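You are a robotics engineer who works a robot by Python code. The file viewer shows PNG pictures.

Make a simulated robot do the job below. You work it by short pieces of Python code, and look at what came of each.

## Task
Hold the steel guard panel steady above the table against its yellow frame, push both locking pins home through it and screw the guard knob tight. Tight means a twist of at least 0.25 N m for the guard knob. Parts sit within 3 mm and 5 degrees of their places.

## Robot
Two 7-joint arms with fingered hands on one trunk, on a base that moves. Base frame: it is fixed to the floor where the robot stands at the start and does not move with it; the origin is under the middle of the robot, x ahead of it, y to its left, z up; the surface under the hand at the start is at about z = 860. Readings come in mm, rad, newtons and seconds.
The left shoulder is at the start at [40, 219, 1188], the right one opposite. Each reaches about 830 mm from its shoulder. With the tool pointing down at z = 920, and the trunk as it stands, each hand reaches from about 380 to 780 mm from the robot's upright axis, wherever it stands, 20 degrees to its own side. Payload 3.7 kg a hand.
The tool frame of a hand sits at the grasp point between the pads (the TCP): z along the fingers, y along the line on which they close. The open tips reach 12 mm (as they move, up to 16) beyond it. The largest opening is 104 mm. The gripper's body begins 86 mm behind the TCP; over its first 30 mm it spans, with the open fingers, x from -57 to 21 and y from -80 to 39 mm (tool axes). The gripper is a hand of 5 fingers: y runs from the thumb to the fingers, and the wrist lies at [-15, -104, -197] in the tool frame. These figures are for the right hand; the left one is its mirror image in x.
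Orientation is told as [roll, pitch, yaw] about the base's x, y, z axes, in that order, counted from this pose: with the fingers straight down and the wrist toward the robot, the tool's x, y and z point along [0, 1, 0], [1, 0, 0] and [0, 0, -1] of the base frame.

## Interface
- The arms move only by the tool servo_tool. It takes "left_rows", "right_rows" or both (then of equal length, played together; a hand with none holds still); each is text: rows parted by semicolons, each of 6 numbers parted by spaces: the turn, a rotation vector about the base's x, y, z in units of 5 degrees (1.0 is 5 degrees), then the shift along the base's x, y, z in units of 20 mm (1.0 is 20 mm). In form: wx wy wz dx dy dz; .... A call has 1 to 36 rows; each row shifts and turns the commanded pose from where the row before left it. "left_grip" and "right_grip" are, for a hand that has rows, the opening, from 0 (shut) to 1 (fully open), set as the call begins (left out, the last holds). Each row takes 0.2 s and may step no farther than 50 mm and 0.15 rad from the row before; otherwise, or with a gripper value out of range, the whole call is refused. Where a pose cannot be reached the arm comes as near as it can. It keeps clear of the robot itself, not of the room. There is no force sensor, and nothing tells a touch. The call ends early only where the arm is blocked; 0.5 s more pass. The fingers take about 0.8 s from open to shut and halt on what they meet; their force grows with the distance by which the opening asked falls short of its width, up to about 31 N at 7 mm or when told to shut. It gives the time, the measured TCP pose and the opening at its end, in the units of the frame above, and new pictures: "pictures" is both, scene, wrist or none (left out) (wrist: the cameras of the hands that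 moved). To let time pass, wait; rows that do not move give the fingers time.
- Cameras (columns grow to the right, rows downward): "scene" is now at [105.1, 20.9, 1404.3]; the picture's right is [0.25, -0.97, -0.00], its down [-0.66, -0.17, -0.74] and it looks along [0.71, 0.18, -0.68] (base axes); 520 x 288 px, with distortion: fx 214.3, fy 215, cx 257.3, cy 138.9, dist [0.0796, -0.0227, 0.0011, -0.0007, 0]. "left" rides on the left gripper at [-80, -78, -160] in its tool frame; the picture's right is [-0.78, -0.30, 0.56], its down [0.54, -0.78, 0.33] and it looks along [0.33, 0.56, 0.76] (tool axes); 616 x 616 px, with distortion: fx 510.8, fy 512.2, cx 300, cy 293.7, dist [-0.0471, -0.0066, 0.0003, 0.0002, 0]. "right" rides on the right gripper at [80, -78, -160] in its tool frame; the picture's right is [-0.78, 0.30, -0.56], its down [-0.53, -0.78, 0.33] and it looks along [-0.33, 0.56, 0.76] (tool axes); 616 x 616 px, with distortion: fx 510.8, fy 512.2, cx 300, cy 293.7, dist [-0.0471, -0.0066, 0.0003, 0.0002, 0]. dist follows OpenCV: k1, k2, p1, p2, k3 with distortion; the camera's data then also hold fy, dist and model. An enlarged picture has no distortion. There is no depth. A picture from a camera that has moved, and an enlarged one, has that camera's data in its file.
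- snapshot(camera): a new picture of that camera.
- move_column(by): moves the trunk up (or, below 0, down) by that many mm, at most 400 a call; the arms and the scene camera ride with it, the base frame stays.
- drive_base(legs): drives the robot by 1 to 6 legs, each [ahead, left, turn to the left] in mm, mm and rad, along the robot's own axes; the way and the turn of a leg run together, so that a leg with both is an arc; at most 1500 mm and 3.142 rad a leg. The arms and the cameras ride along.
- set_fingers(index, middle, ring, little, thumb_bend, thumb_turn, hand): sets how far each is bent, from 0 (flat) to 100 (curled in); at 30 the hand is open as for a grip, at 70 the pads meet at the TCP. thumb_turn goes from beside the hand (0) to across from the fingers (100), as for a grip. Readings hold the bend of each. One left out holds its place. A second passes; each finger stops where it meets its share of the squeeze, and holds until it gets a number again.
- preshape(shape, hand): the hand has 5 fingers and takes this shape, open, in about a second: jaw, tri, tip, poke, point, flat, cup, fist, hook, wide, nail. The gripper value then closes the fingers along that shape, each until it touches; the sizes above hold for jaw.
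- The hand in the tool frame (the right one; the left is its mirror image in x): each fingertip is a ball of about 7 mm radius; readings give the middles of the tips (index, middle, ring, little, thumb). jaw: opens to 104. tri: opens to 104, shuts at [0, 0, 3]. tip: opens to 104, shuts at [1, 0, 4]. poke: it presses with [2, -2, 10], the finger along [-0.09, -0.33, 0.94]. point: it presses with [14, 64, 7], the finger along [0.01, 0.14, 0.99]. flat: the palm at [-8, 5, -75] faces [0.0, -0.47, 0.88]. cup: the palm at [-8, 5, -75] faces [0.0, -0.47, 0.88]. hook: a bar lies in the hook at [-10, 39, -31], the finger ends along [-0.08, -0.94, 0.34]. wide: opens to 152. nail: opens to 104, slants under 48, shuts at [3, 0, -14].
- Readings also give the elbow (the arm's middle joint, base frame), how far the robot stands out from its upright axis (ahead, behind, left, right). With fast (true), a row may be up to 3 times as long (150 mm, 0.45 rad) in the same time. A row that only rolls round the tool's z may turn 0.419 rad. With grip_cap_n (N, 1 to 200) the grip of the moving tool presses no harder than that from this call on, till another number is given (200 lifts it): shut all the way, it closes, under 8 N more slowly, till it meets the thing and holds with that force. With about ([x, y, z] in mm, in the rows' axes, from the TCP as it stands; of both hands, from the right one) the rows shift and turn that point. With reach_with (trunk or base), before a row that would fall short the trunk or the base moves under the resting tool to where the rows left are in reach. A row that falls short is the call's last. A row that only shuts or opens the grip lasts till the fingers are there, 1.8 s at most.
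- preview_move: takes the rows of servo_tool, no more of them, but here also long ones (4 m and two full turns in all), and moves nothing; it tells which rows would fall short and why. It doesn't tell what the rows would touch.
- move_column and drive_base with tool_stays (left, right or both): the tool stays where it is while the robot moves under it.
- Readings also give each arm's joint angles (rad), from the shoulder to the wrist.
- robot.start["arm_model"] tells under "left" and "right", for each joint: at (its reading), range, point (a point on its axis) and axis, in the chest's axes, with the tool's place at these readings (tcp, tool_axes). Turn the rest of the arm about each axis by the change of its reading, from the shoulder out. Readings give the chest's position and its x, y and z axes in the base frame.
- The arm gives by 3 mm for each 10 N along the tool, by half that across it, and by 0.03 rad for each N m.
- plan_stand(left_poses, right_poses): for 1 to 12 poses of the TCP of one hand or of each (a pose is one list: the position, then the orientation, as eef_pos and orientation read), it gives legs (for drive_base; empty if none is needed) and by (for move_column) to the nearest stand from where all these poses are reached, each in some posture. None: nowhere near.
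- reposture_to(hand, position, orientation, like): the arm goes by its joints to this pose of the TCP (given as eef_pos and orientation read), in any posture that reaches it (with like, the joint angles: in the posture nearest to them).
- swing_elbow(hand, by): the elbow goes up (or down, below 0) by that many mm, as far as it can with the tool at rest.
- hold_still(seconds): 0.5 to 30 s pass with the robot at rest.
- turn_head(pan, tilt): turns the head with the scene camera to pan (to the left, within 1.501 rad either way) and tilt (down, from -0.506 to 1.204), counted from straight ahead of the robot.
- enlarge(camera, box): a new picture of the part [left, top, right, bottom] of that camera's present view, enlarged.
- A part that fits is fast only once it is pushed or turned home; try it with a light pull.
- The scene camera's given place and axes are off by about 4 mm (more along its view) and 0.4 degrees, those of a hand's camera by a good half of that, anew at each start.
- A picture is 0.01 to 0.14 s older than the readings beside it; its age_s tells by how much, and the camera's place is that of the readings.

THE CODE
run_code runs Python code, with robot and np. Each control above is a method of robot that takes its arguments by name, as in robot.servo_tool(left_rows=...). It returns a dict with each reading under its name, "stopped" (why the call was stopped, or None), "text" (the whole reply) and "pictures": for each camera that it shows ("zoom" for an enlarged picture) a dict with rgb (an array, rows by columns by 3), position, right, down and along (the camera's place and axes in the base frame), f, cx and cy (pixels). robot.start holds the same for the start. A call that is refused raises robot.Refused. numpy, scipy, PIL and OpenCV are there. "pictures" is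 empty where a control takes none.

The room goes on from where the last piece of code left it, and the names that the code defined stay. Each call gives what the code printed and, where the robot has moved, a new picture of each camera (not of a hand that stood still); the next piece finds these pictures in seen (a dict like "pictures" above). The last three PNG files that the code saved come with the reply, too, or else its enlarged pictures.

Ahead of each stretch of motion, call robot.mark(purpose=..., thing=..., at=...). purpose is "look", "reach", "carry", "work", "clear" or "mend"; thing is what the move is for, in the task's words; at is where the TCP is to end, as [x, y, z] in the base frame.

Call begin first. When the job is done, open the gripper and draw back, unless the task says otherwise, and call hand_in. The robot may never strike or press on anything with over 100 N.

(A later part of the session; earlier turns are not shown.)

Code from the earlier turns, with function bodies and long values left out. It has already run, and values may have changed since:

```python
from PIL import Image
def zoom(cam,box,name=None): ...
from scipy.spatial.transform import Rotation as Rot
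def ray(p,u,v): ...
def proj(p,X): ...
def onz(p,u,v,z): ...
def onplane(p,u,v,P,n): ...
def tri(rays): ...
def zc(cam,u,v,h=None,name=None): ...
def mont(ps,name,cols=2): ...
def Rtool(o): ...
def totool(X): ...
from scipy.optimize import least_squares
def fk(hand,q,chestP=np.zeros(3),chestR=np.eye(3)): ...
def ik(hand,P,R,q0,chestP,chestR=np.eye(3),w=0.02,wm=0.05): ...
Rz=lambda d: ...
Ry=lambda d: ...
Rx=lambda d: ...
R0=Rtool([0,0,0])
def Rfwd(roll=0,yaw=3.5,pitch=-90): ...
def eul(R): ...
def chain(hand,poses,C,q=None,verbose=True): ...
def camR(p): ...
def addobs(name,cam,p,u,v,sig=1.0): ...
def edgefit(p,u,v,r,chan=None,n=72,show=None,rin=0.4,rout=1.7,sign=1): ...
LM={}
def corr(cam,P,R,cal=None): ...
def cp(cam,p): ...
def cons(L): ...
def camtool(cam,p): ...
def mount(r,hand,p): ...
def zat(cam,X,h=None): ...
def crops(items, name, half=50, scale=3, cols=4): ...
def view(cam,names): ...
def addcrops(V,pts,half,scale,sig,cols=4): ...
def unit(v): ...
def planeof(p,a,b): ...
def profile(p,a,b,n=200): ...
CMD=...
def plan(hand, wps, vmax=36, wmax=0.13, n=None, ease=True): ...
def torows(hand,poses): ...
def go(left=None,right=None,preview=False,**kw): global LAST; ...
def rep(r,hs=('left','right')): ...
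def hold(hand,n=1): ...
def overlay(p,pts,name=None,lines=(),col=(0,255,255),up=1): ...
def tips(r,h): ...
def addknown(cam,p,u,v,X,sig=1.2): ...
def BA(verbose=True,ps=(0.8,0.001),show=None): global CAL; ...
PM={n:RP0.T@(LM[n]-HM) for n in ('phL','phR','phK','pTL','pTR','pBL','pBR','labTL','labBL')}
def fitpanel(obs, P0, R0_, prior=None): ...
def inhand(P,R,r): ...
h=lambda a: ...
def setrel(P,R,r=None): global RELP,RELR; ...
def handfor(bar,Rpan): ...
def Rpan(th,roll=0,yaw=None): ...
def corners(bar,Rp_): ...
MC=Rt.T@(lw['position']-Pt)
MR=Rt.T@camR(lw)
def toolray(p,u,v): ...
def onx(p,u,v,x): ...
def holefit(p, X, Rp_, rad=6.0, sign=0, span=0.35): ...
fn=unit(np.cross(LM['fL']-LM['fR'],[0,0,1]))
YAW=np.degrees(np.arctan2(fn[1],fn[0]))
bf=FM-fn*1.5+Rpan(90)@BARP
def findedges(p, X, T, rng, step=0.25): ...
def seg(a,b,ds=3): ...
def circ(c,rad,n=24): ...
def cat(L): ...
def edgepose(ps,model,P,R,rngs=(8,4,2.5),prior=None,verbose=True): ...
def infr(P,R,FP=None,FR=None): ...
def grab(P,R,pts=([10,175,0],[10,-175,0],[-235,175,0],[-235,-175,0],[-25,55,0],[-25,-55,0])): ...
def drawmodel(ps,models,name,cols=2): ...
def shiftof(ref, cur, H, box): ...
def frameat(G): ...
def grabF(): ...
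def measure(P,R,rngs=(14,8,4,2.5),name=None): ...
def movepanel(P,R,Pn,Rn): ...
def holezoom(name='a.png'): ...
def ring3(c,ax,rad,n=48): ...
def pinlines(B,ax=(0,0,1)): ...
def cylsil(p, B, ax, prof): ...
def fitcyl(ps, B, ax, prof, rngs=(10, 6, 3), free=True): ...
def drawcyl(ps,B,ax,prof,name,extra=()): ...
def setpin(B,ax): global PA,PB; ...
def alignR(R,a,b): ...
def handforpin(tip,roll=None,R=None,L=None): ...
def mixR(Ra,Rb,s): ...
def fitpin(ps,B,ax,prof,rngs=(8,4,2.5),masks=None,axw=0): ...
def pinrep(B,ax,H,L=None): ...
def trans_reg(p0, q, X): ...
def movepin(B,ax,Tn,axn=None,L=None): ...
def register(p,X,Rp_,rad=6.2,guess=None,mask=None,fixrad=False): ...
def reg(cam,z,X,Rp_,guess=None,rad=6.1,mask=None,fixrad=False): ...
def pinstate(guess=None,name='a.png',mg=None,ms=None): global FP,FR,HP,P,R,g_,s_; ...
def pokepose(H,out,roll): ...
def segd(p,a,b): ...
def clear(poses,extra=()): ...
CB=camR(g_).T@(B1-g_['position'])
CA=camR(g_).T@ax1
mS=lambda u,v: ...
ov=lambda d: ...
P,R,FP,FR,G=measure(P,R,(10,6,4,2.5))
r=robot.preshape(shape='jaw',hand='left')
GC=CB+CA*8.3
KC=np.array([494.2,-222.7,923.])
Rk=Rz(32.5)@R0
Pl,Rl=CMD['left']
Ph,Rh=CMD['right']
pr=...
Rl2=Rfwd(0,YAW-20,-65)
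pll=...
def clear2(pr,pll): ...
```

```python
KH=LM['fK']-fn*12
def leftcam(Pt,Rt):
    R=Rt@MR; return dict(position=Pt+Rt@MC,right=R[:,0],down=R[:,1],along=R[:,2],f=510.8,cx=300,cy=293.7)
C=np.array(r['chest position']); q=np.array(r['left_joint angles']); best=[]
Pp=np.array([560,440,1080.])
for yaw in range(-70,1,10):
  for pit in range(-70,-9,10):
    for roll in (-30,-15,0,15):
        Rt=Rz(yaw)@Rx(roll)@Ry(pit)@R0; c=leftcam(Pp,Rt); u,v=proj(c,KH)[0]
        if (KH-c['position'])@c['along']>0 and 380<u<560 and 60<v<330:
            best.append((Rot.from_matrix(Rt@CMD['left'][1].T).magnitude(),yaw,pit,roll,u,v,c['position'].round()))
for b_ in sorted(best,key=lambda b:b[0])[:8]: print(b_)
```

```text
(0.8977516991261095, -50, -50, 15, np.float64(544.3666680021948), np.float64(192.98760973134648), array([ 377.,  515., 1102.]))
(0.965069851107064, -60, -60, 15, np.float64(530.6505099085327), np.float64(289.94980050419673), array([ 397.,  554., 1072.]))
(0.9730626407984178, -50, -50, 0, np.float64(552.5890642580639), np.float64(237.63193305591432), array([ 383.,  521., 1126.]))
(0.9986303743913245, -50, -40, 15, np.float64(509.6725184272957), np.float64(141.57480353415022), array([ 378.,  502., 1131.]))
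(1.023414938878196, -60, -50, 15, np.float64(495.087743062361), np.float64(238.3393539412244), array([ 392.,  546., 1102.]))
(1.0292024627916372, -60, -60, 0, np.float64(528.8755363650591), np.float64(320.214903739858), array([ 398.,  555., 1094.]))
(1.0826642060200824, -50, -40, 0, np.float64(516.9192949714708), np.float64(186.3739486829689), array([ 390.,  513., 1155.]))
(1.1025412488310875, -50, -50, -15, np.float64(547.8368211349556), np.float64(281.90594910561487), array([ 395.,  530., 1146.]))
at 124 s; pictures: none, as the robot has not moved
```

```python
Rl2=Rz(-55)@Ry(-45)@R0; Pp=np.array([570,435,1075.])
pll=plan('left',[(Pl+FR@[-2,0,52],Rl),(Pl+FR@[-14,25,85],Rl),([545,290,1085],mixR(Rl,Rl2,0.5)),(Pp,Rl2)],n=len(pr))
clear2(pr,pll); go(left=pll,right=pr,preview=True)
robot.mark(purpose='reach',thing='guard knob',at=(KC-[0,0,2]).tolist())
r=go(left=pll,right=pr,right_grip=0.55)
P,R,FP,FR,G=measure(P,R,(6,4,2.5))
kz=zat('scene',LM['fK'],15); gz=zoom('right',[170,300,370,500]); kl=zat('left',LM['fK']); mont([gz,kl,kz],'a.png')
```

```text
[ 63.  47.  36.  23.  33.  62.  99. 139. 180. 223. 266. 308. 348. 388.
 428. 467. 505. 544. 572. 583.]
20 rows; every row is in reach
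left fingertips at the last pose, as now bent (base frame): [[588.0, 396.0, 1114.0], [603.0, 405.0, 1115.0], [616.0, 416.0, 1117.0], [618.0, 437.0, 1127.0], [545.0, 468.0, 1034.0]]
right fingertips at the last pose, as now bent (base frame): [[515.0, -198.0, 964.0], [525.0, -213.0, 964.0], [501.0, -247.0, 1022.0], [505.0, -257.0, 1029.0], [467.0, -239.0, 964.0]]
clock 129.9 stopped None
left [ 569.4  435.7 1076.3] err [-0.6  0.7  1.3] [ 0.09  0.01 -0.19] open 102.8 bend [32.0, 30.0, 30.0, 30.0, 30.0, 97.0]
   q [0.784, 1.049, -0.497, 1.335, -0.778, 1.0, 1.951] elbow [169.9, 610.2, 1084.9]
   tips [[-6.3, 55.9, 3.5], [11.1, 59.0, 4.7], [28.7, 59.8, 1.1], [43.1, 57.1, -19.4], [0.3, -60.5, 2.1]]
right [ 491.7 -222.1  968. ] err [-1.  -0.9  0. ] [ 0.23  0.28 -0.07] open 55.6 bend [48.0, 48.0, 95.0, 96.0, 50.0, 100.0]
   q [1.658, 1.316, -1.751, 1.773, 1.665, -0.834, -0.147] elbow [139.9, -402.3, 1194.9]
   tips [[8.9, 34.4, 4.1], [-8.8, 35.1, 3.7], [-25.0, -7.2, -54.8], [-36.1, -8.7, -61.9], [0.0, -35.4, 2.8]]
chest [1.9, 119.5, 1188.6]
edges 564 median res 0.24
frame shift [-0.24  0.18  0.  ] 0.987 [0.01 0.05 0.  ] 0.997
rot about (up,left,out) [ 0.    0.04 -0.03]
  phL off (up,left,out) [-1.36  0.97  2.53]
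  phR off (up,left,out) [-1.52  0.97  2.51]
  phK off (up,left,out) [-1.44  1.07  2.68]
  corners out [2.51 2.48 2.72 2.69]
at 130 s; pictures: scene, right, left, a.png
```

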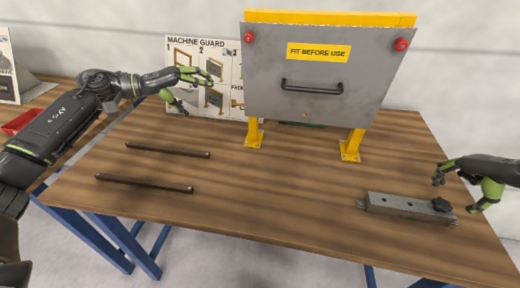

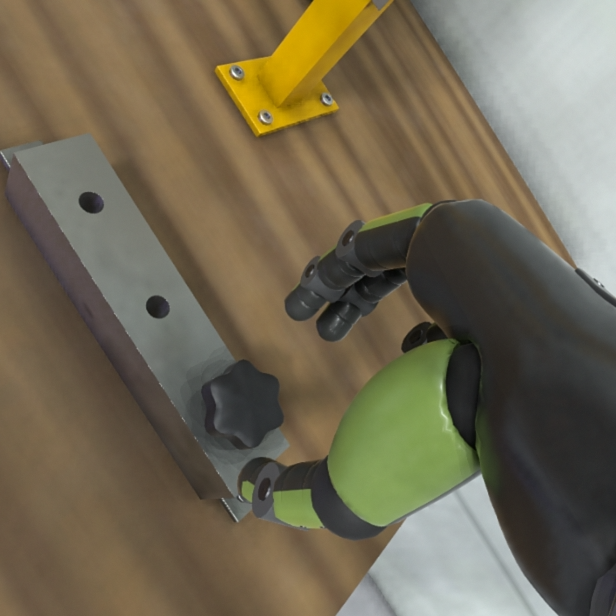

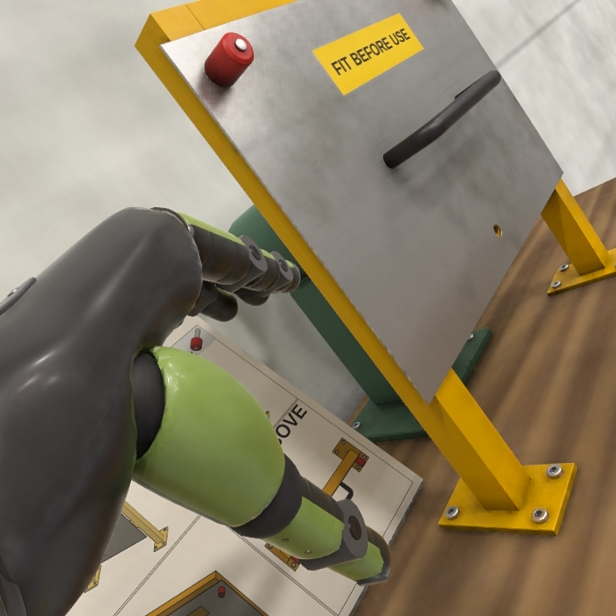

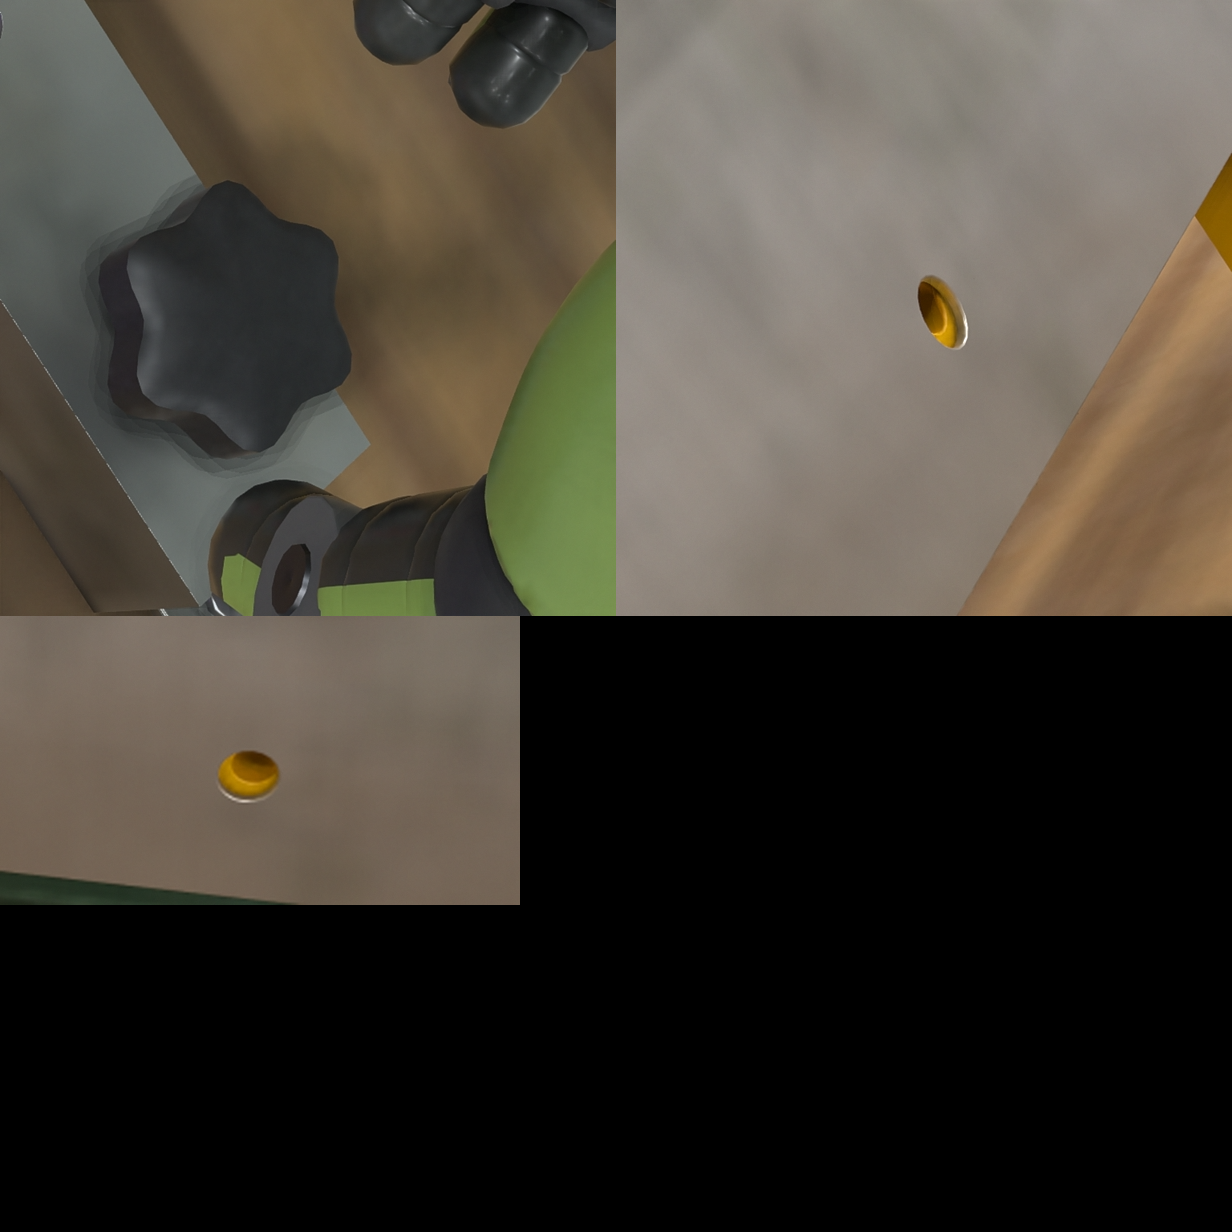

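```python
def star(s,ph=0,n=72,r0=18.15,a=1.85):
    t=np.linspace(0,2*np.pi,n,endpoint=False); rr=r0+a*np.cos(6*(t-ph)); dr=-6*a*np.sin(6*(t-ph))
    X=np.stack([rr*np.cos(t),rr*np.sin(t),0*t+s],1); T=np.stack([dr*np.cos(t)-rr*np.sin(t),dr*np.sin(t)+rr*np.cos(t),0*t],1); return X,T/np.linalg.norm(T,axis=1)[:,None]
g_=cp('right',gz); sz=zat('scene',KC,25); s_=cp('scene',sz)
lob=np.array([onz(g_,u,v,922) for u,v in [(229,181),(329,238),(348,375),(257,451),(142,388),(131,250)]]); K1=lob.mean(0)
print(K1,[ (round(float(np.degrees(np.arctan2(*(l-K1)[1::-1]))),1),round(float(np.linalg.norm(l-K1)),1)) for l in lob])
Gc=g_['position']+camR(g_)@GC; print('grip centre now',Gc,'needed shift',K1-Gc)
Rk0=Rz(2.5); X,_=star(0); 
mont([overlay(g_,[K1],lines=[K1+X@Rk0.T,K1+X@Rk0.T-[0,0,9]]),overlay(s_,[K1],lines=[K1+X@Rk0.T,K1+X@Rk0.T-[0,0,9]])],'a.png')
```

```text
[ 495.84 -221.98  922.  ] [(62.6, 19.9), (5.2, 19.9), (-58.6, 20.2), (-116.8, 20.1), (-177.5, 19.7), (123.0, 19.7)]
grip centre now [ 492.97 -221.76  964.01] needed shift [  2.86  -0.21 -42.01]
at 130 s; pictures: a.png
```

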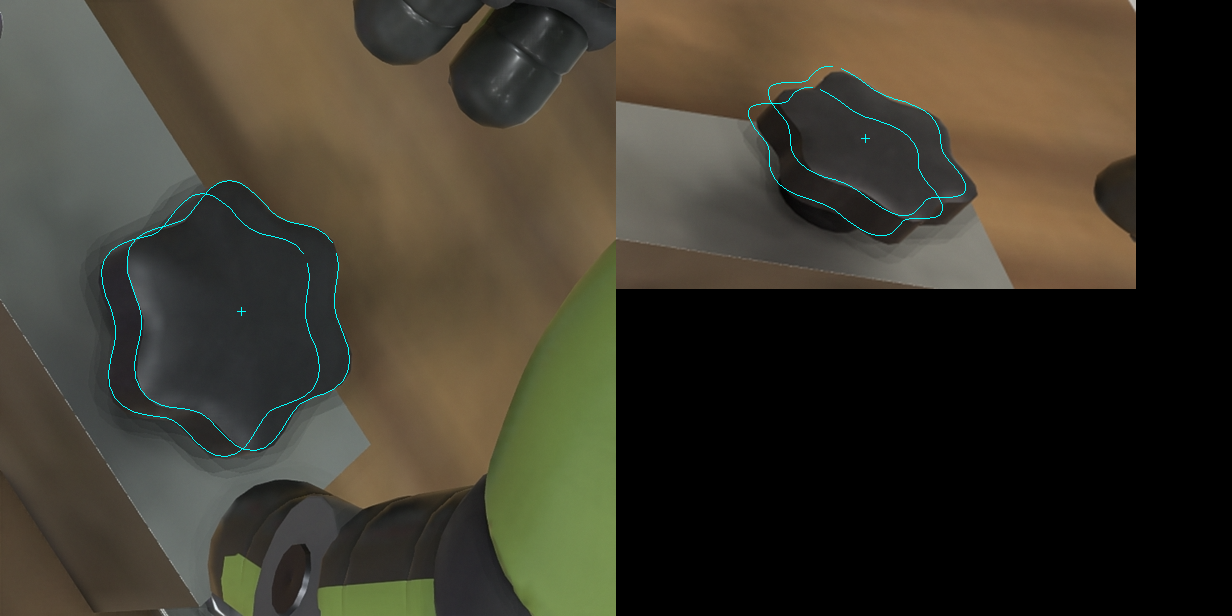

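```python
Gp=CMD['right'][0]+[2.0,-0.3,-45.3]
r=go(right=plan('right',[(Gp,Rk)],n=5),right_grip=0.5)
gz0=zoom('right',[200,280,400,480])
r=go(right=hold('right',1),right_grip=0.24)
gz=zoom('right',[200,280,400,480]); sz=zat('scene',KC,30); mont([gz0,gz,sz],'a.png')
```

```text
clock 132.0 stopped None
right [ 494.5 -222.   922.4] err [-0.2 -0.5 -0.3] [ 0.23  0.28 -0.07] open 51.6 bend [50.0, 50.0, 95.0, 96.0, 51.0, 100.0]
   q [1.557, 1.285, -1.775, 1.737, 1.634, -0.717, -0.164] elbow [149.3, -399.6, 1183.9]
   tips [[9.8, 33.3, 4.4], [-8.9, 32.6, 3.6], [-25.0, -7.2, -54.8], [-37.0, -7.9, -62.9], [0.0, -33.4, 2.6]]
chest [1.9, 119.5, 1188.6]
clock 133.1 stopped None
right [ 494.  -222.1  922.2] err [-0.7 -0.6 -0.5] [ 0.2   0.33 -0.07] open 27.6 bend [58.0, 58.0, 98.0, 99.0, 58.0, 100.0]
   q [1.557, 1.286, -1.775, 1.737, 1.634, -0.717, -0.164] elbow [149.3, -399.6, 1183.9]
   tips [[10.4, 22.1, 3.6], [-7.6, 22.8, 4.4], [-26.3, -6.4, -60.1], [-35.5, -6.8, -65.8], [-1.5, -21.2, 2.6]]
chest [1.8, 119.5, 1188.6]
at 133 s; pictures: scene, right, a.png
```

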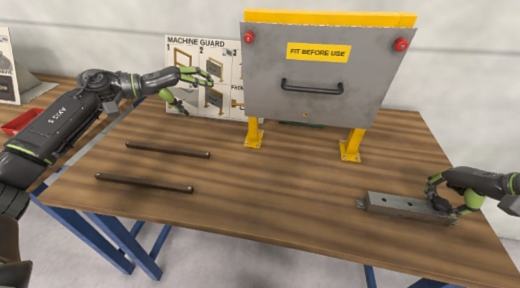

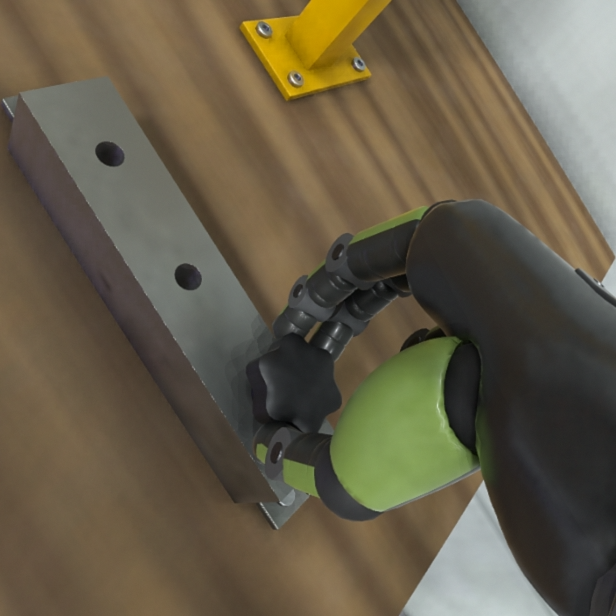

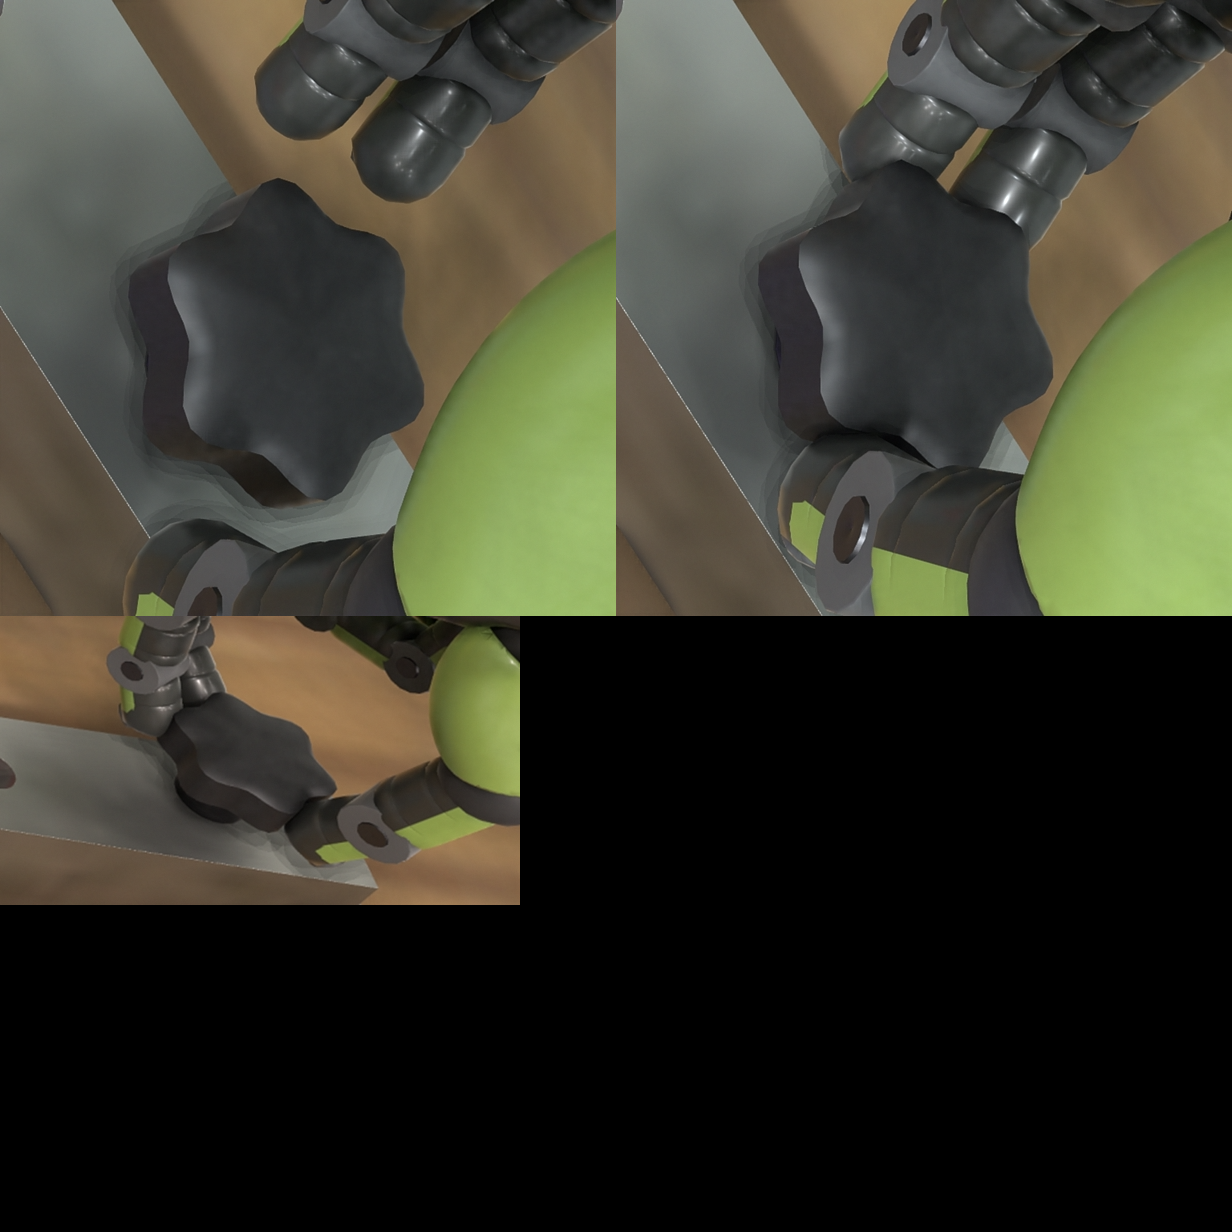

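```python
robot.mark(purpose='carry',thing='guard knob',at=[635,128,1009])
r=go(right=hold('right',1)+plan('right',[(CMD['right'][0]+[0,0,55],None)],vmax=16),right_grip=0.2)
gz=zoom('right',[200,280,400,480]); sz=zat('scene',KC+[0,0,42],30); mont([gz,sz],'a.png')
```

```text
clock 135.4 stopped None
right [ 495.3 -221.7  978.5] err [ 0.6 -0.2  0.8] [ 0.2   0.33 -0.07] open 28.6 bend [58.0, 58.0, 100.0, 100.0, 58.0, 100.0]
   q [1.639, 1.307, -1.71, 1.761, 1.667, -0.857, -0.15] elbow [142.6, -402.5, 1198.9]
   tips [[8.7, 23.5, 3.6], [-9.0, 23.3, 3.6], [-24.4, -4.9, -66.1], [-36.6, -5.3, -69.5], [0.2, -23.4, 3.0]]
chest [1.9, 121.2, 1193.8]
at 135 s; pictures: scene, right, a.png
```

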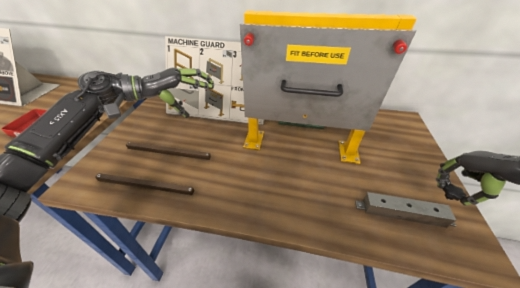

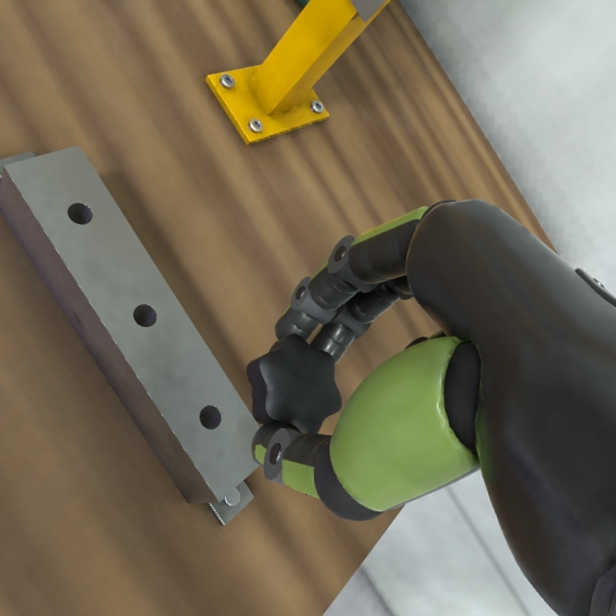

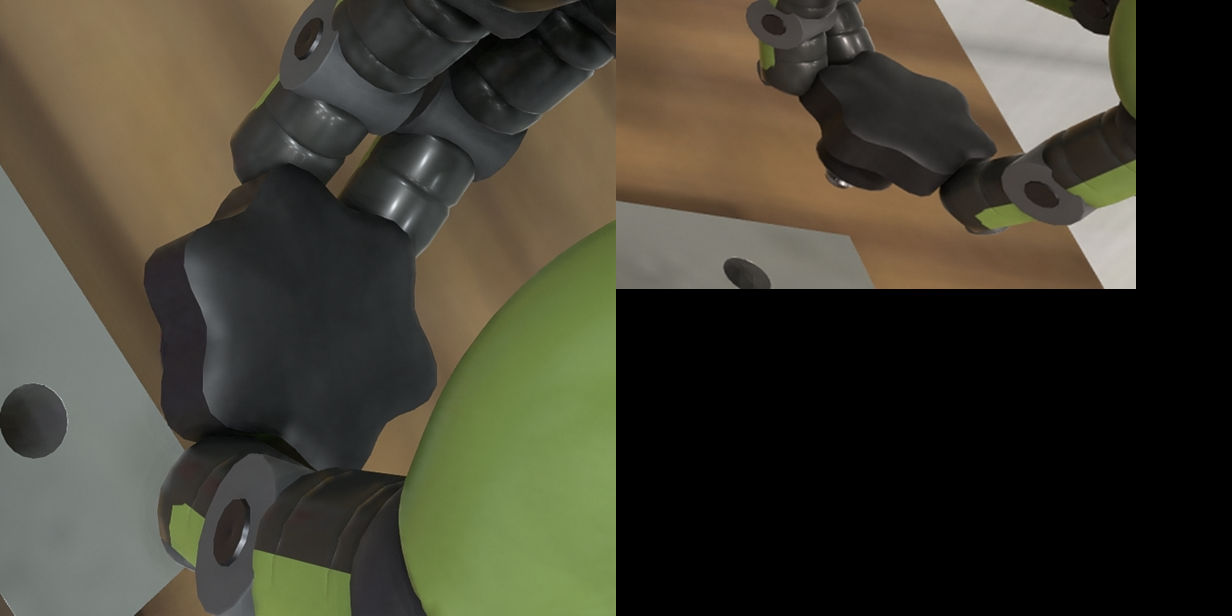

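```python
KD=dict(h=9.5,hub=25.0,rh=9.0,L=36.0,rs=3.0)
def knobsil(p,B,Rk_,parts=('top','bot','hub','stud'),sel=None):
    C=np.array(p['position']); ax=Rk_[:,2]; Xs=[];Ts=[]
    v=Rk_.T@(C-B); va=unit([v[0],v[1],0]); X,T=star(0); N=np.stack([T[:,1],-T[:,0],0*T[:,0]],1)
    if sel is None: sel=(N@va>0.25)
    if 'top' in parts: Xs.append(B+X@Rk_.T);Ts.append(T@Rk_.T)
    if 'bot' in parts: Xs.append(B+(X[sel]+[0,0,KD['h']])@Rk_.T);Ts.append(T[sel]@Rk_.T)
    prof=[]
    if 'hub' in parts: prof+=[('rim',KD['hub'],KD['rh'],'near'),('side',KD['hub']-7,KD['hub']-0.5,KD['rh'])]
    if 'stud' in parts: prof+=[('rim',KD['L']-0.5,KD['rs'],'near'),('side',KD['L']-6,KD['L']-0.6,KD['rs'])]
    if prof: a,b=cylsil(p,B,ax,prof); Xs.append(a);Ts.append(b)
    return np.concatenate(Xs),np.concatenate(Ts),sel
def fitknob(ps,B,Rk_,parts,rngs=(7,4,3,2),shift=None,masks=None):
    sh=np.zeros((len(ps),2)); shift=shift or [30]*len(ps)
    for rng in rngs:
        D=[]
        for i,p in enumerate(ps):
            sc=p['f']/np.linalg.norm(B-p['position'])/5; q=dict(p);q['cx']=p['cx']+sh[i,0]*sc*5;q['cy']=p['cy']+sh[i,1]*sc*5
            X,T,sel=knobsil(q,B,Rk_,parts[i]); e=findedges(q,X,T,max(2.5,rng*sc))
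            if masks and masks[i]: e=[a for a in e if masks[i](*a[1])]
            D.append((p,sc,sel,np.array([a[0] for a in e]),np.array([a[1] for a in e]),np.array([a[2] for a in e])))
        def f(x):
            B1=B+x[:3];R1=Rot.from_rotvec(x[3:6]).as_matrix()@Rk_; r=[]
            for i,(p,sc,sel,k,uv,n) in enumerate(D):
                s_=x[6+2*i:8+2*i]; r.append(((proj(p,knobsil(p,B1,R1,parts[i],sel)[0][k])+s_*sc*5-uv)*n).sum(1)/sc); r.append(s_*shift[i])
            return np.concatenate(r)
        s=least_squares(f,np.r_[np.zeros(6),sh.ravel()],x_scale=[1,1,1,.02,.02,.02]+[1]*(2*len(ps)),loss='cauchy',f_scale=rng/5)
        B=B+s.x[:3];Rk_=Rot.from_rotvec(s.x[3:6]).as_matrix()@Rk_; sh=s.x[6:].reshape(-1,2)
    qs=[]
    for i,(p,sc,*_) in enumerate(D): q=dict(p);q['cx']=p['cx']+sh[i,0]*sc*5;q['cy']=p['cy']+sh[i,1]*sc*5; qs.append(q)
    print('n',[len(d[3]) for d in D],'median',np.median(abs(s.fun)).round(2),'shift mm',sh.round(2).tolist())
    return B,Rk_,qs
def drawknob(ps,B,Rk_,name,extra=(),up=1):
    ims=[]
    for p in ps:
        im=p['rgb'].copy(); X=knobsil(p,B,Rk_)[0]
        for XX,col in [(X,(0,255,255))]+[(e,(0,255,0)) for e in extra]:
            for u,v in proj(p,XX):
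                u,v=int(round(u)),int(round(v))
                if 0<=u<im.shape[1] and 0<=v<im.shape[0]: im[v,u]=col
        ims.append(im)
    mont(ims,name)
g_,s_=cp('right',gz),cp('scene',sz)
Pt,Rt=CMD['right']
B0=np.mean([onz(g_,u,v,980) for u,v in [(289,163),(410,238),(436,380),(335,478),(207,400),(187,248)]],0)
RK0=Rz(2.5)@np.diag([1,-1,-1.])
KB,KR,qs=fitknob([g_,s_],B0,RK0,[('top','bot'),('top','bot')],rngs=(10,7,4,3,2),shift=[30,0.5])
print(KB,KR[:,2],'in tool',Rt.T@(KB-Pt),Rt.T@KR[:,2])
drawknob(qs,KB,KR,'a.png')
zz=zat('scene',KB+KR[:,2]*28,10); Image.fromarray(zz['rgb']).save('b.png')
```

```text
n [97, 101] median 0.49 shift mm [[0.0, 0.0], [-0.16, -0.0]]
[ 496.27 -222.83  978.76] [-0.02  0.01 -1.  ] in tool [-1.97  0.61 -1.06] [ 0.02 -0.01  1.  ]
at 135 s; pictures: a.png, b.png
```

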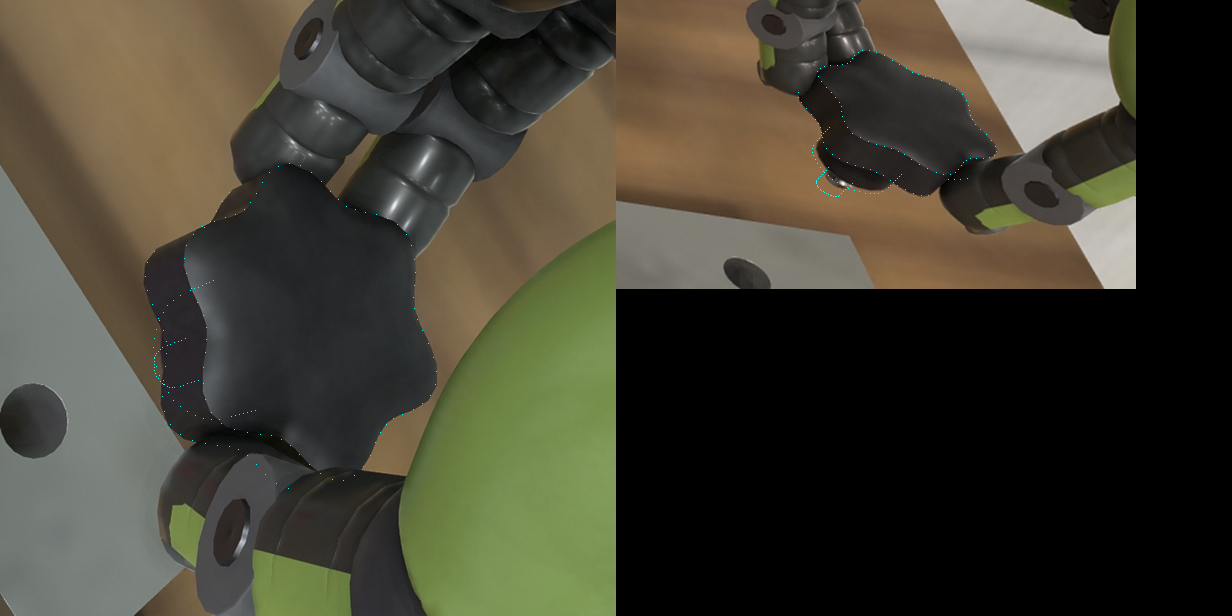

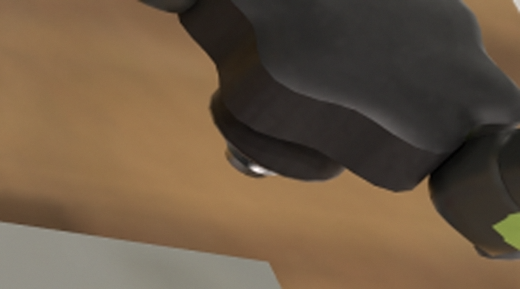

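```python
KD.update(hub=24.0,L=32.5,rs=3.6)
setpin(KB,KR[:,2]); CKB=camR(qs[0]).T@(KB-qs[0]['position']); CKR=camR(qs[0]).T@KR
KF=FP+FR@(PM['phK']+[0,0,2.6]); print(KF,LM['fK'])
pre=handforpin(KF-fn*16,-250,L=KD['L']); print(pre[0])
pl=plan('right',[([520,-150,1050],Rfwd(-45,YAW+8,-50)),([565,-10,1050],Rfwd(-120,YAW,-85)),([595,95,1022],Rfwd(-195)),pre],vmax=36,wmax=0.135)
def clear3(poses):
    out=[]
    for p_,R_ in poses:
        parts=[([80,-78,-160],30),([-15,-104,-197],50),([-17,0,-75],45),([-10,-50,-130],42),([0,-40,-50],18),([0,0,30],6),([0,25,0],12),([0,-25,0],12)]
        X=[(p_+R_@np.array(c),rr) for c,rr in parts]
        out.append((min(x[2]-rr-860 for x,rr in X),min((KF-x)@fn-rr for x,rr in X),min(segd(x,[495,-60,880],[497,-255,880])-rr-28 for x,rr in X),min(segd(x,bf+[5,-75,0],bf+[-5,75,0])-rr-7 for x,rr in X)))
    o=np.array(out); print('table',o[:,0].round(),'\nplane',o[:,1].round(),'\nholder',o[:,2].min().round(),'handle',o[:,3].min().round())
clear3(pl); go(right=pl,preview=True)
C=np.array(r['chest position']); q=np.array(r['right_joint angles'])
qq=chain('right',[(str(i),*pl[i]) for i in range(3,len(pl),5)]+[(str(a),*handforpin(KF+fn*3,a,L=KD['L'])) for a in (-255,-225,-180,-135,-100,-75)],C,q)
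```

```text
[ 660.14  128.93 1009.6 ] [ 662.65  129.14 1009.41]
[ 612.84  125.83 1011.63]
table [ 85.  95. 108. 121. 133. 145. 155. 163. 142. 127. 119. 112. 106. 103.
 102. 103. 105. 110. 117. 126. 140. 150. 146. 141. 136. 130. 125. 120.
 115. 112. 108. 104. 101.  98.  96.  94.  93.  92.] 
plane [136. 140. 146. 145. 142. 140. 137. 135. 129. 123. 118. 112. 106. 100.
  94.  88.  82.  76.  71.  67.  63.  58.  54.  51.  47.  43.  40.  37.
  33.  30.  27.  24.  22.  19.  16.  14.  12.  11.] 
holder 37.0 handle 54.0
Traceback (most recent call last):
  File "code107", line 14, in <module>
    clear3(pl); go(right=pl,preview=True)
                ~~^^^^^^^^^^^^^^^^^^^^^^^
  File "code19", line 31, in go
    t=robot.preview_move(**a)['text']; print(N,'rows;',t); return
      ~~~~~~~~~~~~~~~~~~^^^^^
Refused: the rows must be a list of 1 to 36 entries
at 135 s; pictures: none, as the robot has not moved
```

```python
wp=[([520,-150,1050],Rfwd(-45,YAW+8,-50)),([565,-10,1050],Rfwd(-120,YAW,-85)),([595,95,1022],Rfwd(-195)),pre]
pl=plan('right',wp,vmax=40,wmax=0.146,n=36)
print(max(Rot.from_matrix(b[1]@a[1].T).magnitude() for a,b in zip(pl,pl[1:])),max(np.linalg.norm(b[0]-a[0]) for a,b in zip(pl,pl[1:])))
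go(right=pl,preview=True)
C=np.array(r['chest position']); q=np.array(r['right_joint angles'])
qq=chain('right',[(str(i),*pl[i]) for i in range(3,len(pl),4)]+[(str(a),*handforpin(KF+fn*3,a,L=KD['L'])) for a in (-255,-225,-180,-135,-100,-75)],C,q)
```

```text
0.13915962896034578 16.310348769993595
36 rows; every row is in reach
right fingertips at the last pose, as now bent (base frame): [[619.0, 100.0, 1012.0], [618.0, 107.0, 995.0], [546.0, 134.0, 991.0], [542.0, 138.0, 980.0], [615.0, 147.0, 1019.0]]
3          err 0.00 [ 1.04  1.39 -1.06  2.07  1.03 -0.75  0.17] elbow [ 109. -407. 1165.] wrist [ 352. -242. 1175.]
7          err 0.00 [ 0.62  1.3  -0.83  2.29 -0.08 -0.74  0.69] elbow [ 107. -400. 1123.] wrist [ 305. -183. 1116.]
11         err 0.00 [ 0.62  1.15 -0.89  2.24 -0.26 -0.65  0.24] elbow [ 134. -381. 1084.] wrist [ 318. -152. 1089.]
15         err 0.00 [ 0.84  1.02 -1.08  2.16  0.02 -0.6  -0.49] elbow [ 181. -359. 1081.] wrist [ 345. -116. 1095.]
19         err 0.00 [ 1.02  0.84 -1.18  2.09  0.35 -0.81 -1.22] elbow [ 235. -322. 1084.] wrist [ 369.  -63. 1119.]
23         err 0.00 [ 1.27  0.56 -1.42  1.96  0.41 -1.24 -1.53] elbow [ 306. -251. 1114.] wrist [ 383.   32. 1134.]
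27         err 0.00 [ 1.52  0.27 -1.75  1.73  0.54 -1.49 -1.71] elbow [ 350. -163. 1175.] wrist [ 395.  122. 1120.]
31         err 0.00 [ 1.56  0.   -1.94  1.48  0.57 -1.69 -2.01] elbow [ 356.  -80. 1185.] wrist [ 404.  189. 1080.]
35         err 0.00 [ 1.48 -0.12 -2.    1.29  0.42 -1.83 -2.35] elbow [ 350.  -43. 1158.] wrist [ 410.  217. 1038.]
-255       err 0.00 [ 1.41 -0.13 -1.95  1.17  0.29 -1.81 -2.49] elbow [ 346.  -38. 1139.] wrist [ 429.  220. 1028.]
-225       err 0.00 [ 1.48 -0.01 -1.85  1.34  0.48 -1.63 -2.12] elbow [ 354.  -74. 1162.] wrist [ 431.  197. 1079.]
-180       err 0.00 [ 1.39  0.24 -1.59  1.57  0.5  -1.28 -1.72] elbow [ 347. -155. 1139.] wrist [ 435.  124. 1117.]
-135       err 0.00 [ 1.08  0.43 -1.26  1.67  0.38 -0.8  -1.39] elbow [ 304. -213. 1062.] wrist [ 440.   46. 1092.]
-100       err 0.00 [ 0.79  0.42 -0.99  1.64  0.2  -0.36 -1.06] elbow [ 258. -213.  995.] wrist [ 442.   11. 1037.]
-75        err 0.00 [ 0.57  0.29 -0.75  1.55  0.05 -0.05 -0.84] elbow [ 219. -175.  944.] wrist [443.   9. 991.]
at 135 s; pictures: scene
```

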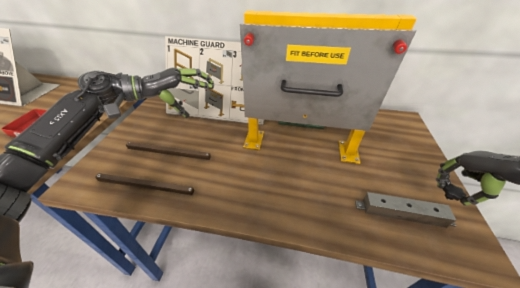

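```python
r=go(right=pl)
gz=zoom('right',[190,280,390,480]); sz=zat('scene',KF-fn*25,25); lz=zat('left',KF-fn*22,52); mont([gz,lz,sz],'a.png')
```

```text
clock 143.2 stopped None
right [ 613.2  126.2 1012.2] err [0.36 0.37 0.57] [ 0.04  0.39 -0.24] open 28.0 bend [58.0, 58.0, 100.0, 100.0, 58.0, 100.0]
   q [1.56, -0.15, -2.103, 1.306, 0.555, -1.803, -2.26] elbow [352.2, -36.7, 1183.7]
   tips [[9.2, 22.0, 4.2], [-7.7, 23.2, 3.2], [-25.0, -3.5, -65.9], [-36.6, -5.3, -69.5], [0.2, -23.4, 3.0]]
chest [3.2, 122.3, 1194.3]
at 143 s; pictures: scene, right, a.png
```

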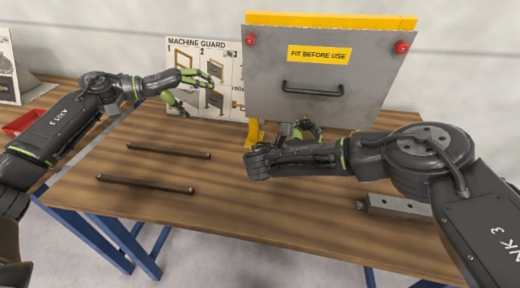

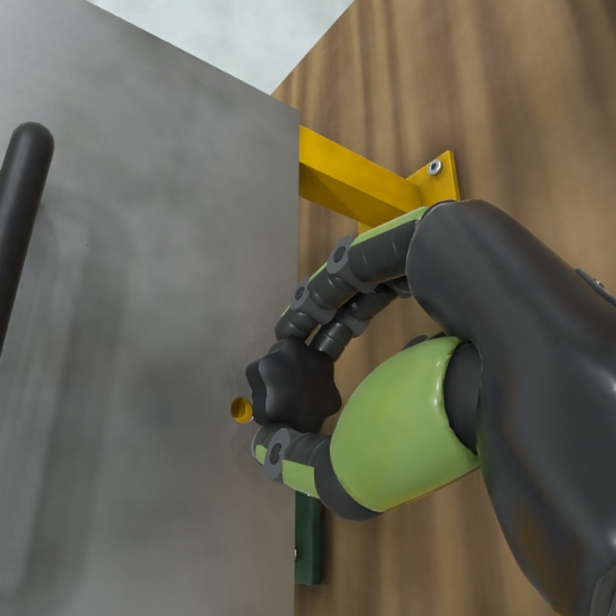

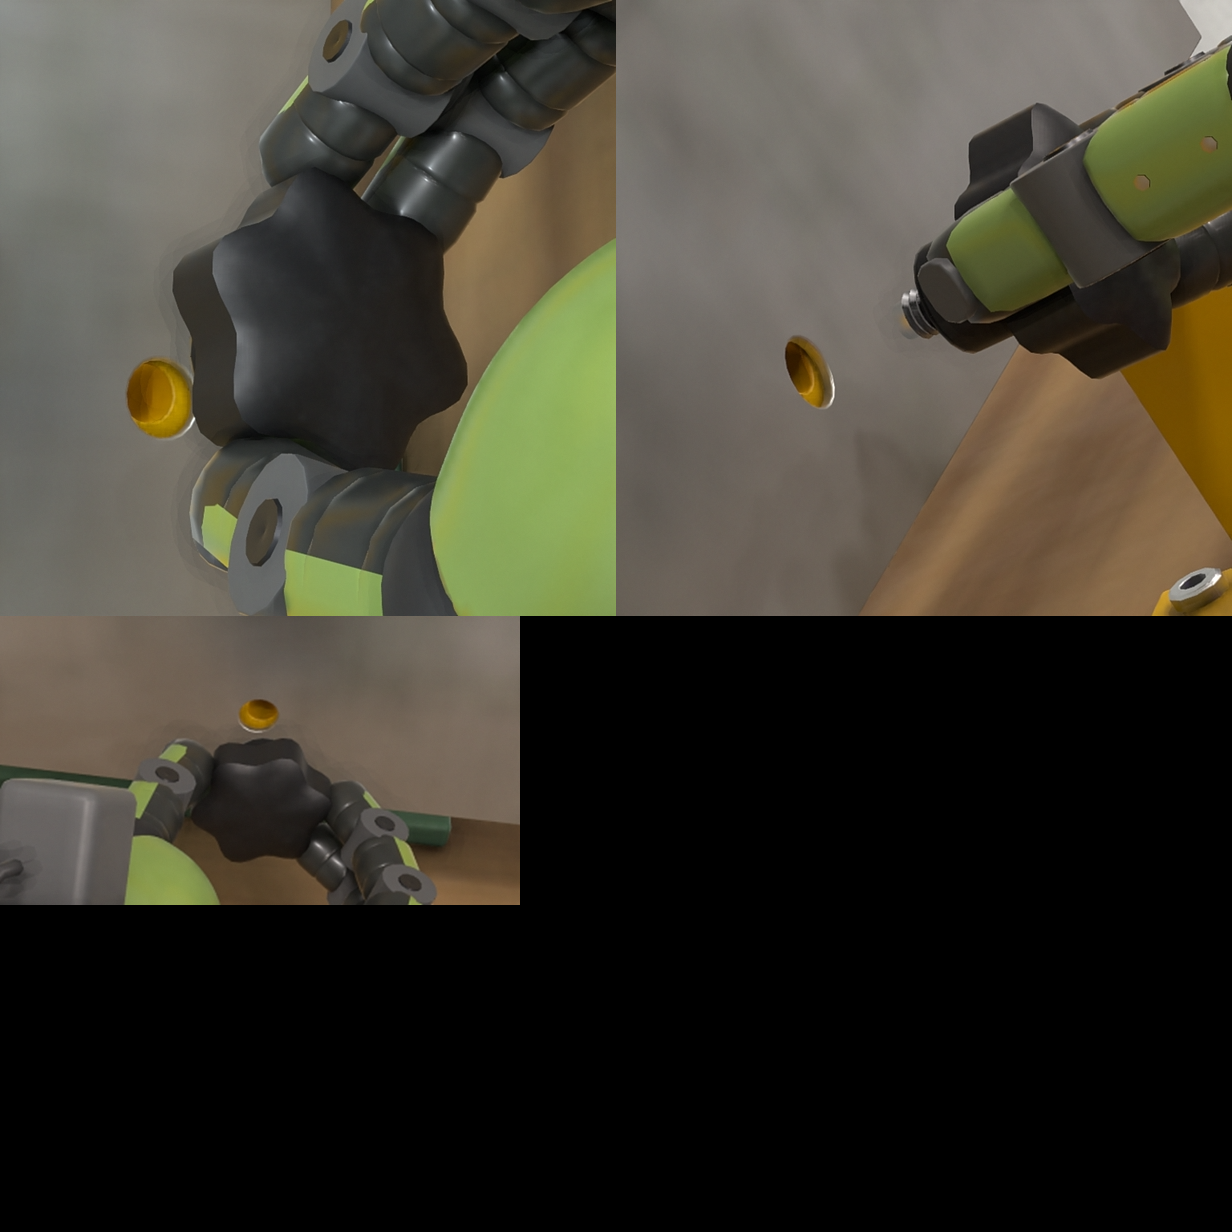

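```python
P,R,FP,FR,G=measure(P,R,(6,4,2.5))
KP=P+R@PM['phK']; KF=FP+FR@(PM['phK']+[0,0,(FR.T@(KP-FP))[2]])
g_=reg('right',gz,KP,R,(162,398),6.1,lambda u,v:u<186); l_=reg('left',lz,KP,R,(193.5,372),6.1); s_=reg('scene',sz,KP,R,(258.5,100),6.0)
B0=g_['position']+camR(g_)@CKB; RK0=camR(g_)@CKR
pinrep(B0,RK0[:,2],KF,KD['L'])
KB,KR,qs=fitknob([g_,s_],B0,RK0,[('top','bot'),('top','bot')],rngs=(6,4,3,2)); pinrep(KB,KR[:,2],KF,KD['L'])
drawknob([g_,l_,s_],KB,KR,'a.png',[ring3(KP,fn,6),ring3(KF+fn*2,fn,4.2)])
lz2=zat('left',KB+KR[:,2]*28,16); Image.fromarray(lz2['rgb']).save('b.png')
```

```text
edges 563 median res 0.24
frame shift [-0.03  0.13  0.  ] 0.988 [0.02 0.   0.  ] 0.997
rot about (up,left,out) [-0.04  0.07 -0.02]
  phL off (up,left,out) [-1.51  1.    2.37]
  phR off (up,left,out) [-1.61  1.    2.59]
  phK off (up,left,out) [-1.56  1.06  2.76]
  corners out [2.31 2.57 2.67 2.93]
reg shift mm -1.8 -2.02 rad 5.76 n 48
reg shift mm 1.54 -1.06 rad 5.84 n 64
reg shift mm 0.13 -0.06 rad 5.71 n 64
tip rel hole (up,left,out) [-0.99 -1.33 15.75] axis lean (up,left) deg [-0.48 -0.36]
n [91, 102] median 0.41 shift mm [[0.0, -0.0], [-0.0, -0.18]]
tip rel hole (up,left,out) [-0.95 -0.63 15.77] axis lean (up,left) deg [-0.81 -0.13]
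at 143 s; pictures: a.png, b.png
```

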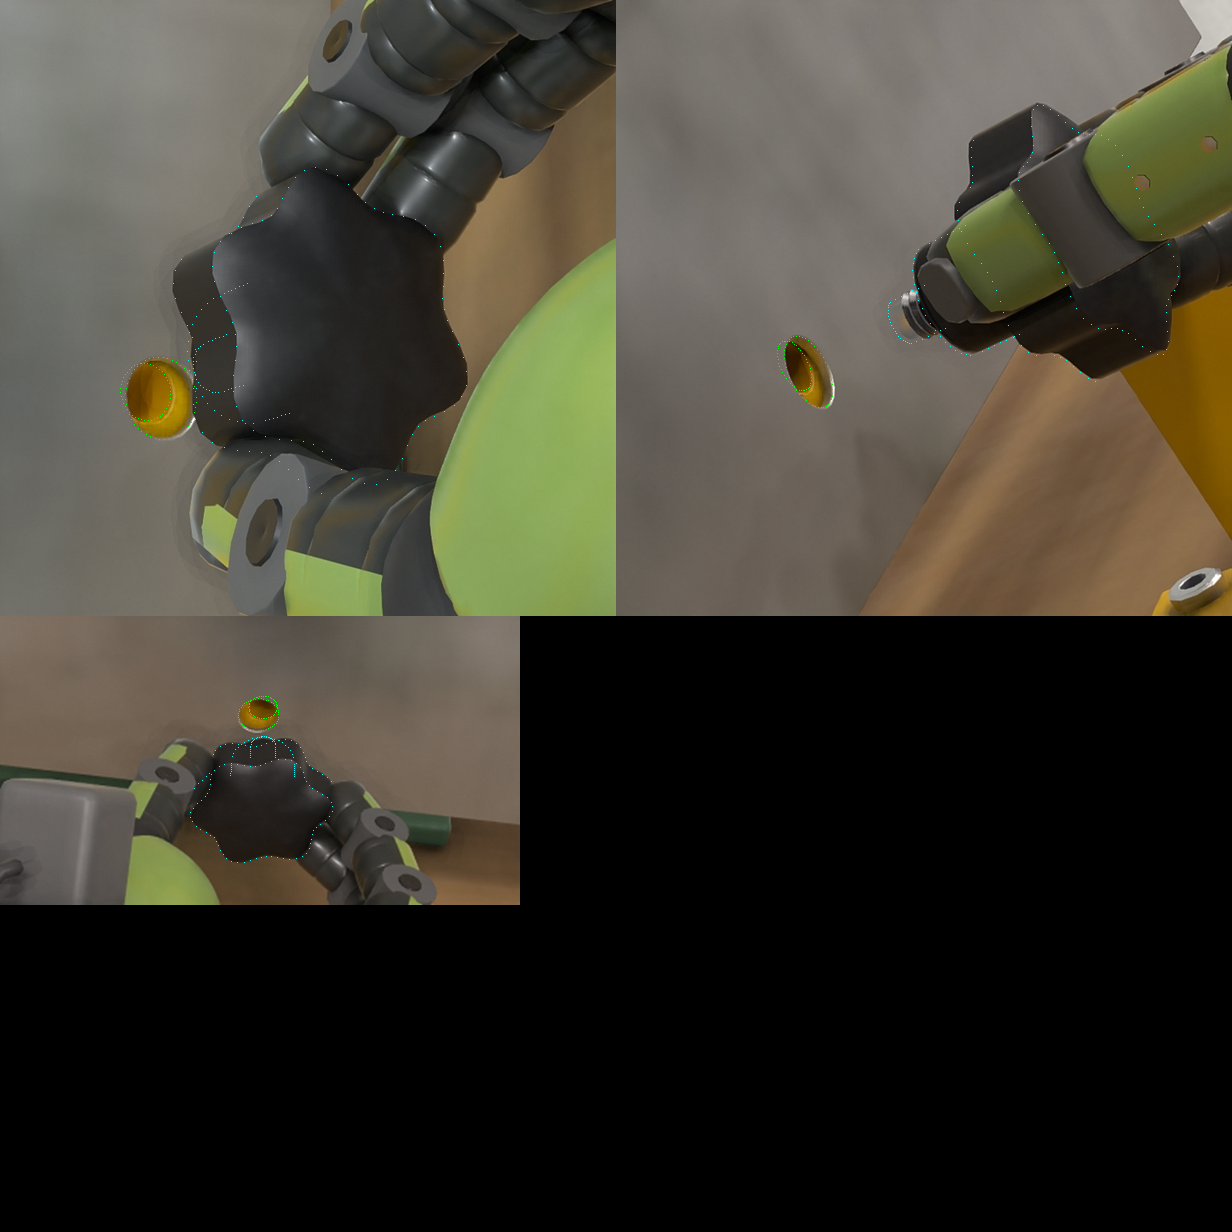

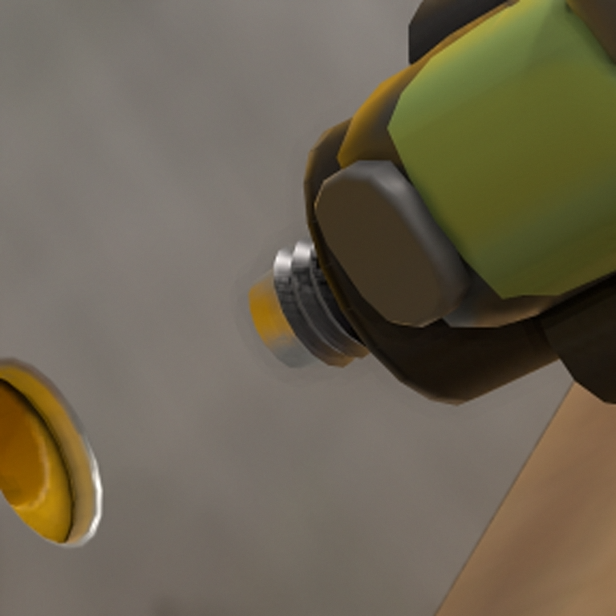

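```python
robot.mark(purpose='work',thing='guard knob',at=[638,128,1009])
Pa,Rh=movepin(KB,unit(KR[:,2]*0.8+fn*0.2),KB+unit(KR[:,2]*0.8+fn*0.2)*KD['L']+FR@[0.9,0.75,0],L=KD['L'])
r=go(right=[(Pa+fn*d,Rh) for d in (3,8,12.5,15.5,18,20,21.8)])
L_REG=l_['position']-cp('left',lz)['position']
def knobstate(KB,KR,name='a.png',rngs=(8,5,3,2)):
    gz=zoom('right',[190,280,390,480]); sz=zat('scene',KF-fn*20,25); lz=zat('left',KF-fn*16,40)
    return gz,sz,lz
gz,sz,lz=knobstate(KB,KR); mont([gz,lz,sz],'a.png')
```

```text
clock 145.1 stopped None
right [ 633.9  127.4 1011.3] err [-0.62 -0.5  -0.88] [0.1  0.24 0.22] open 27.8 bend [59.0, 58.0, 100.0, 100.0, 58.0, 100.0]
   q [1.436, -0.117, -1.944, 1.203, 0.333, -1.784, -2.41] elbow [348.1, -43.7, 1148.1]
   tips [[9.2, 22.0, 4.2], [-7.5, 23.2, 3.6], [-25.0, -3.5, -65.9], [-36.6, -5.3, -69.5], [0.2, -23.4, 3.0]]
chest [1.1, 123.0, 1193.8]
at 145 s; pictures: scene, right, a.png
```

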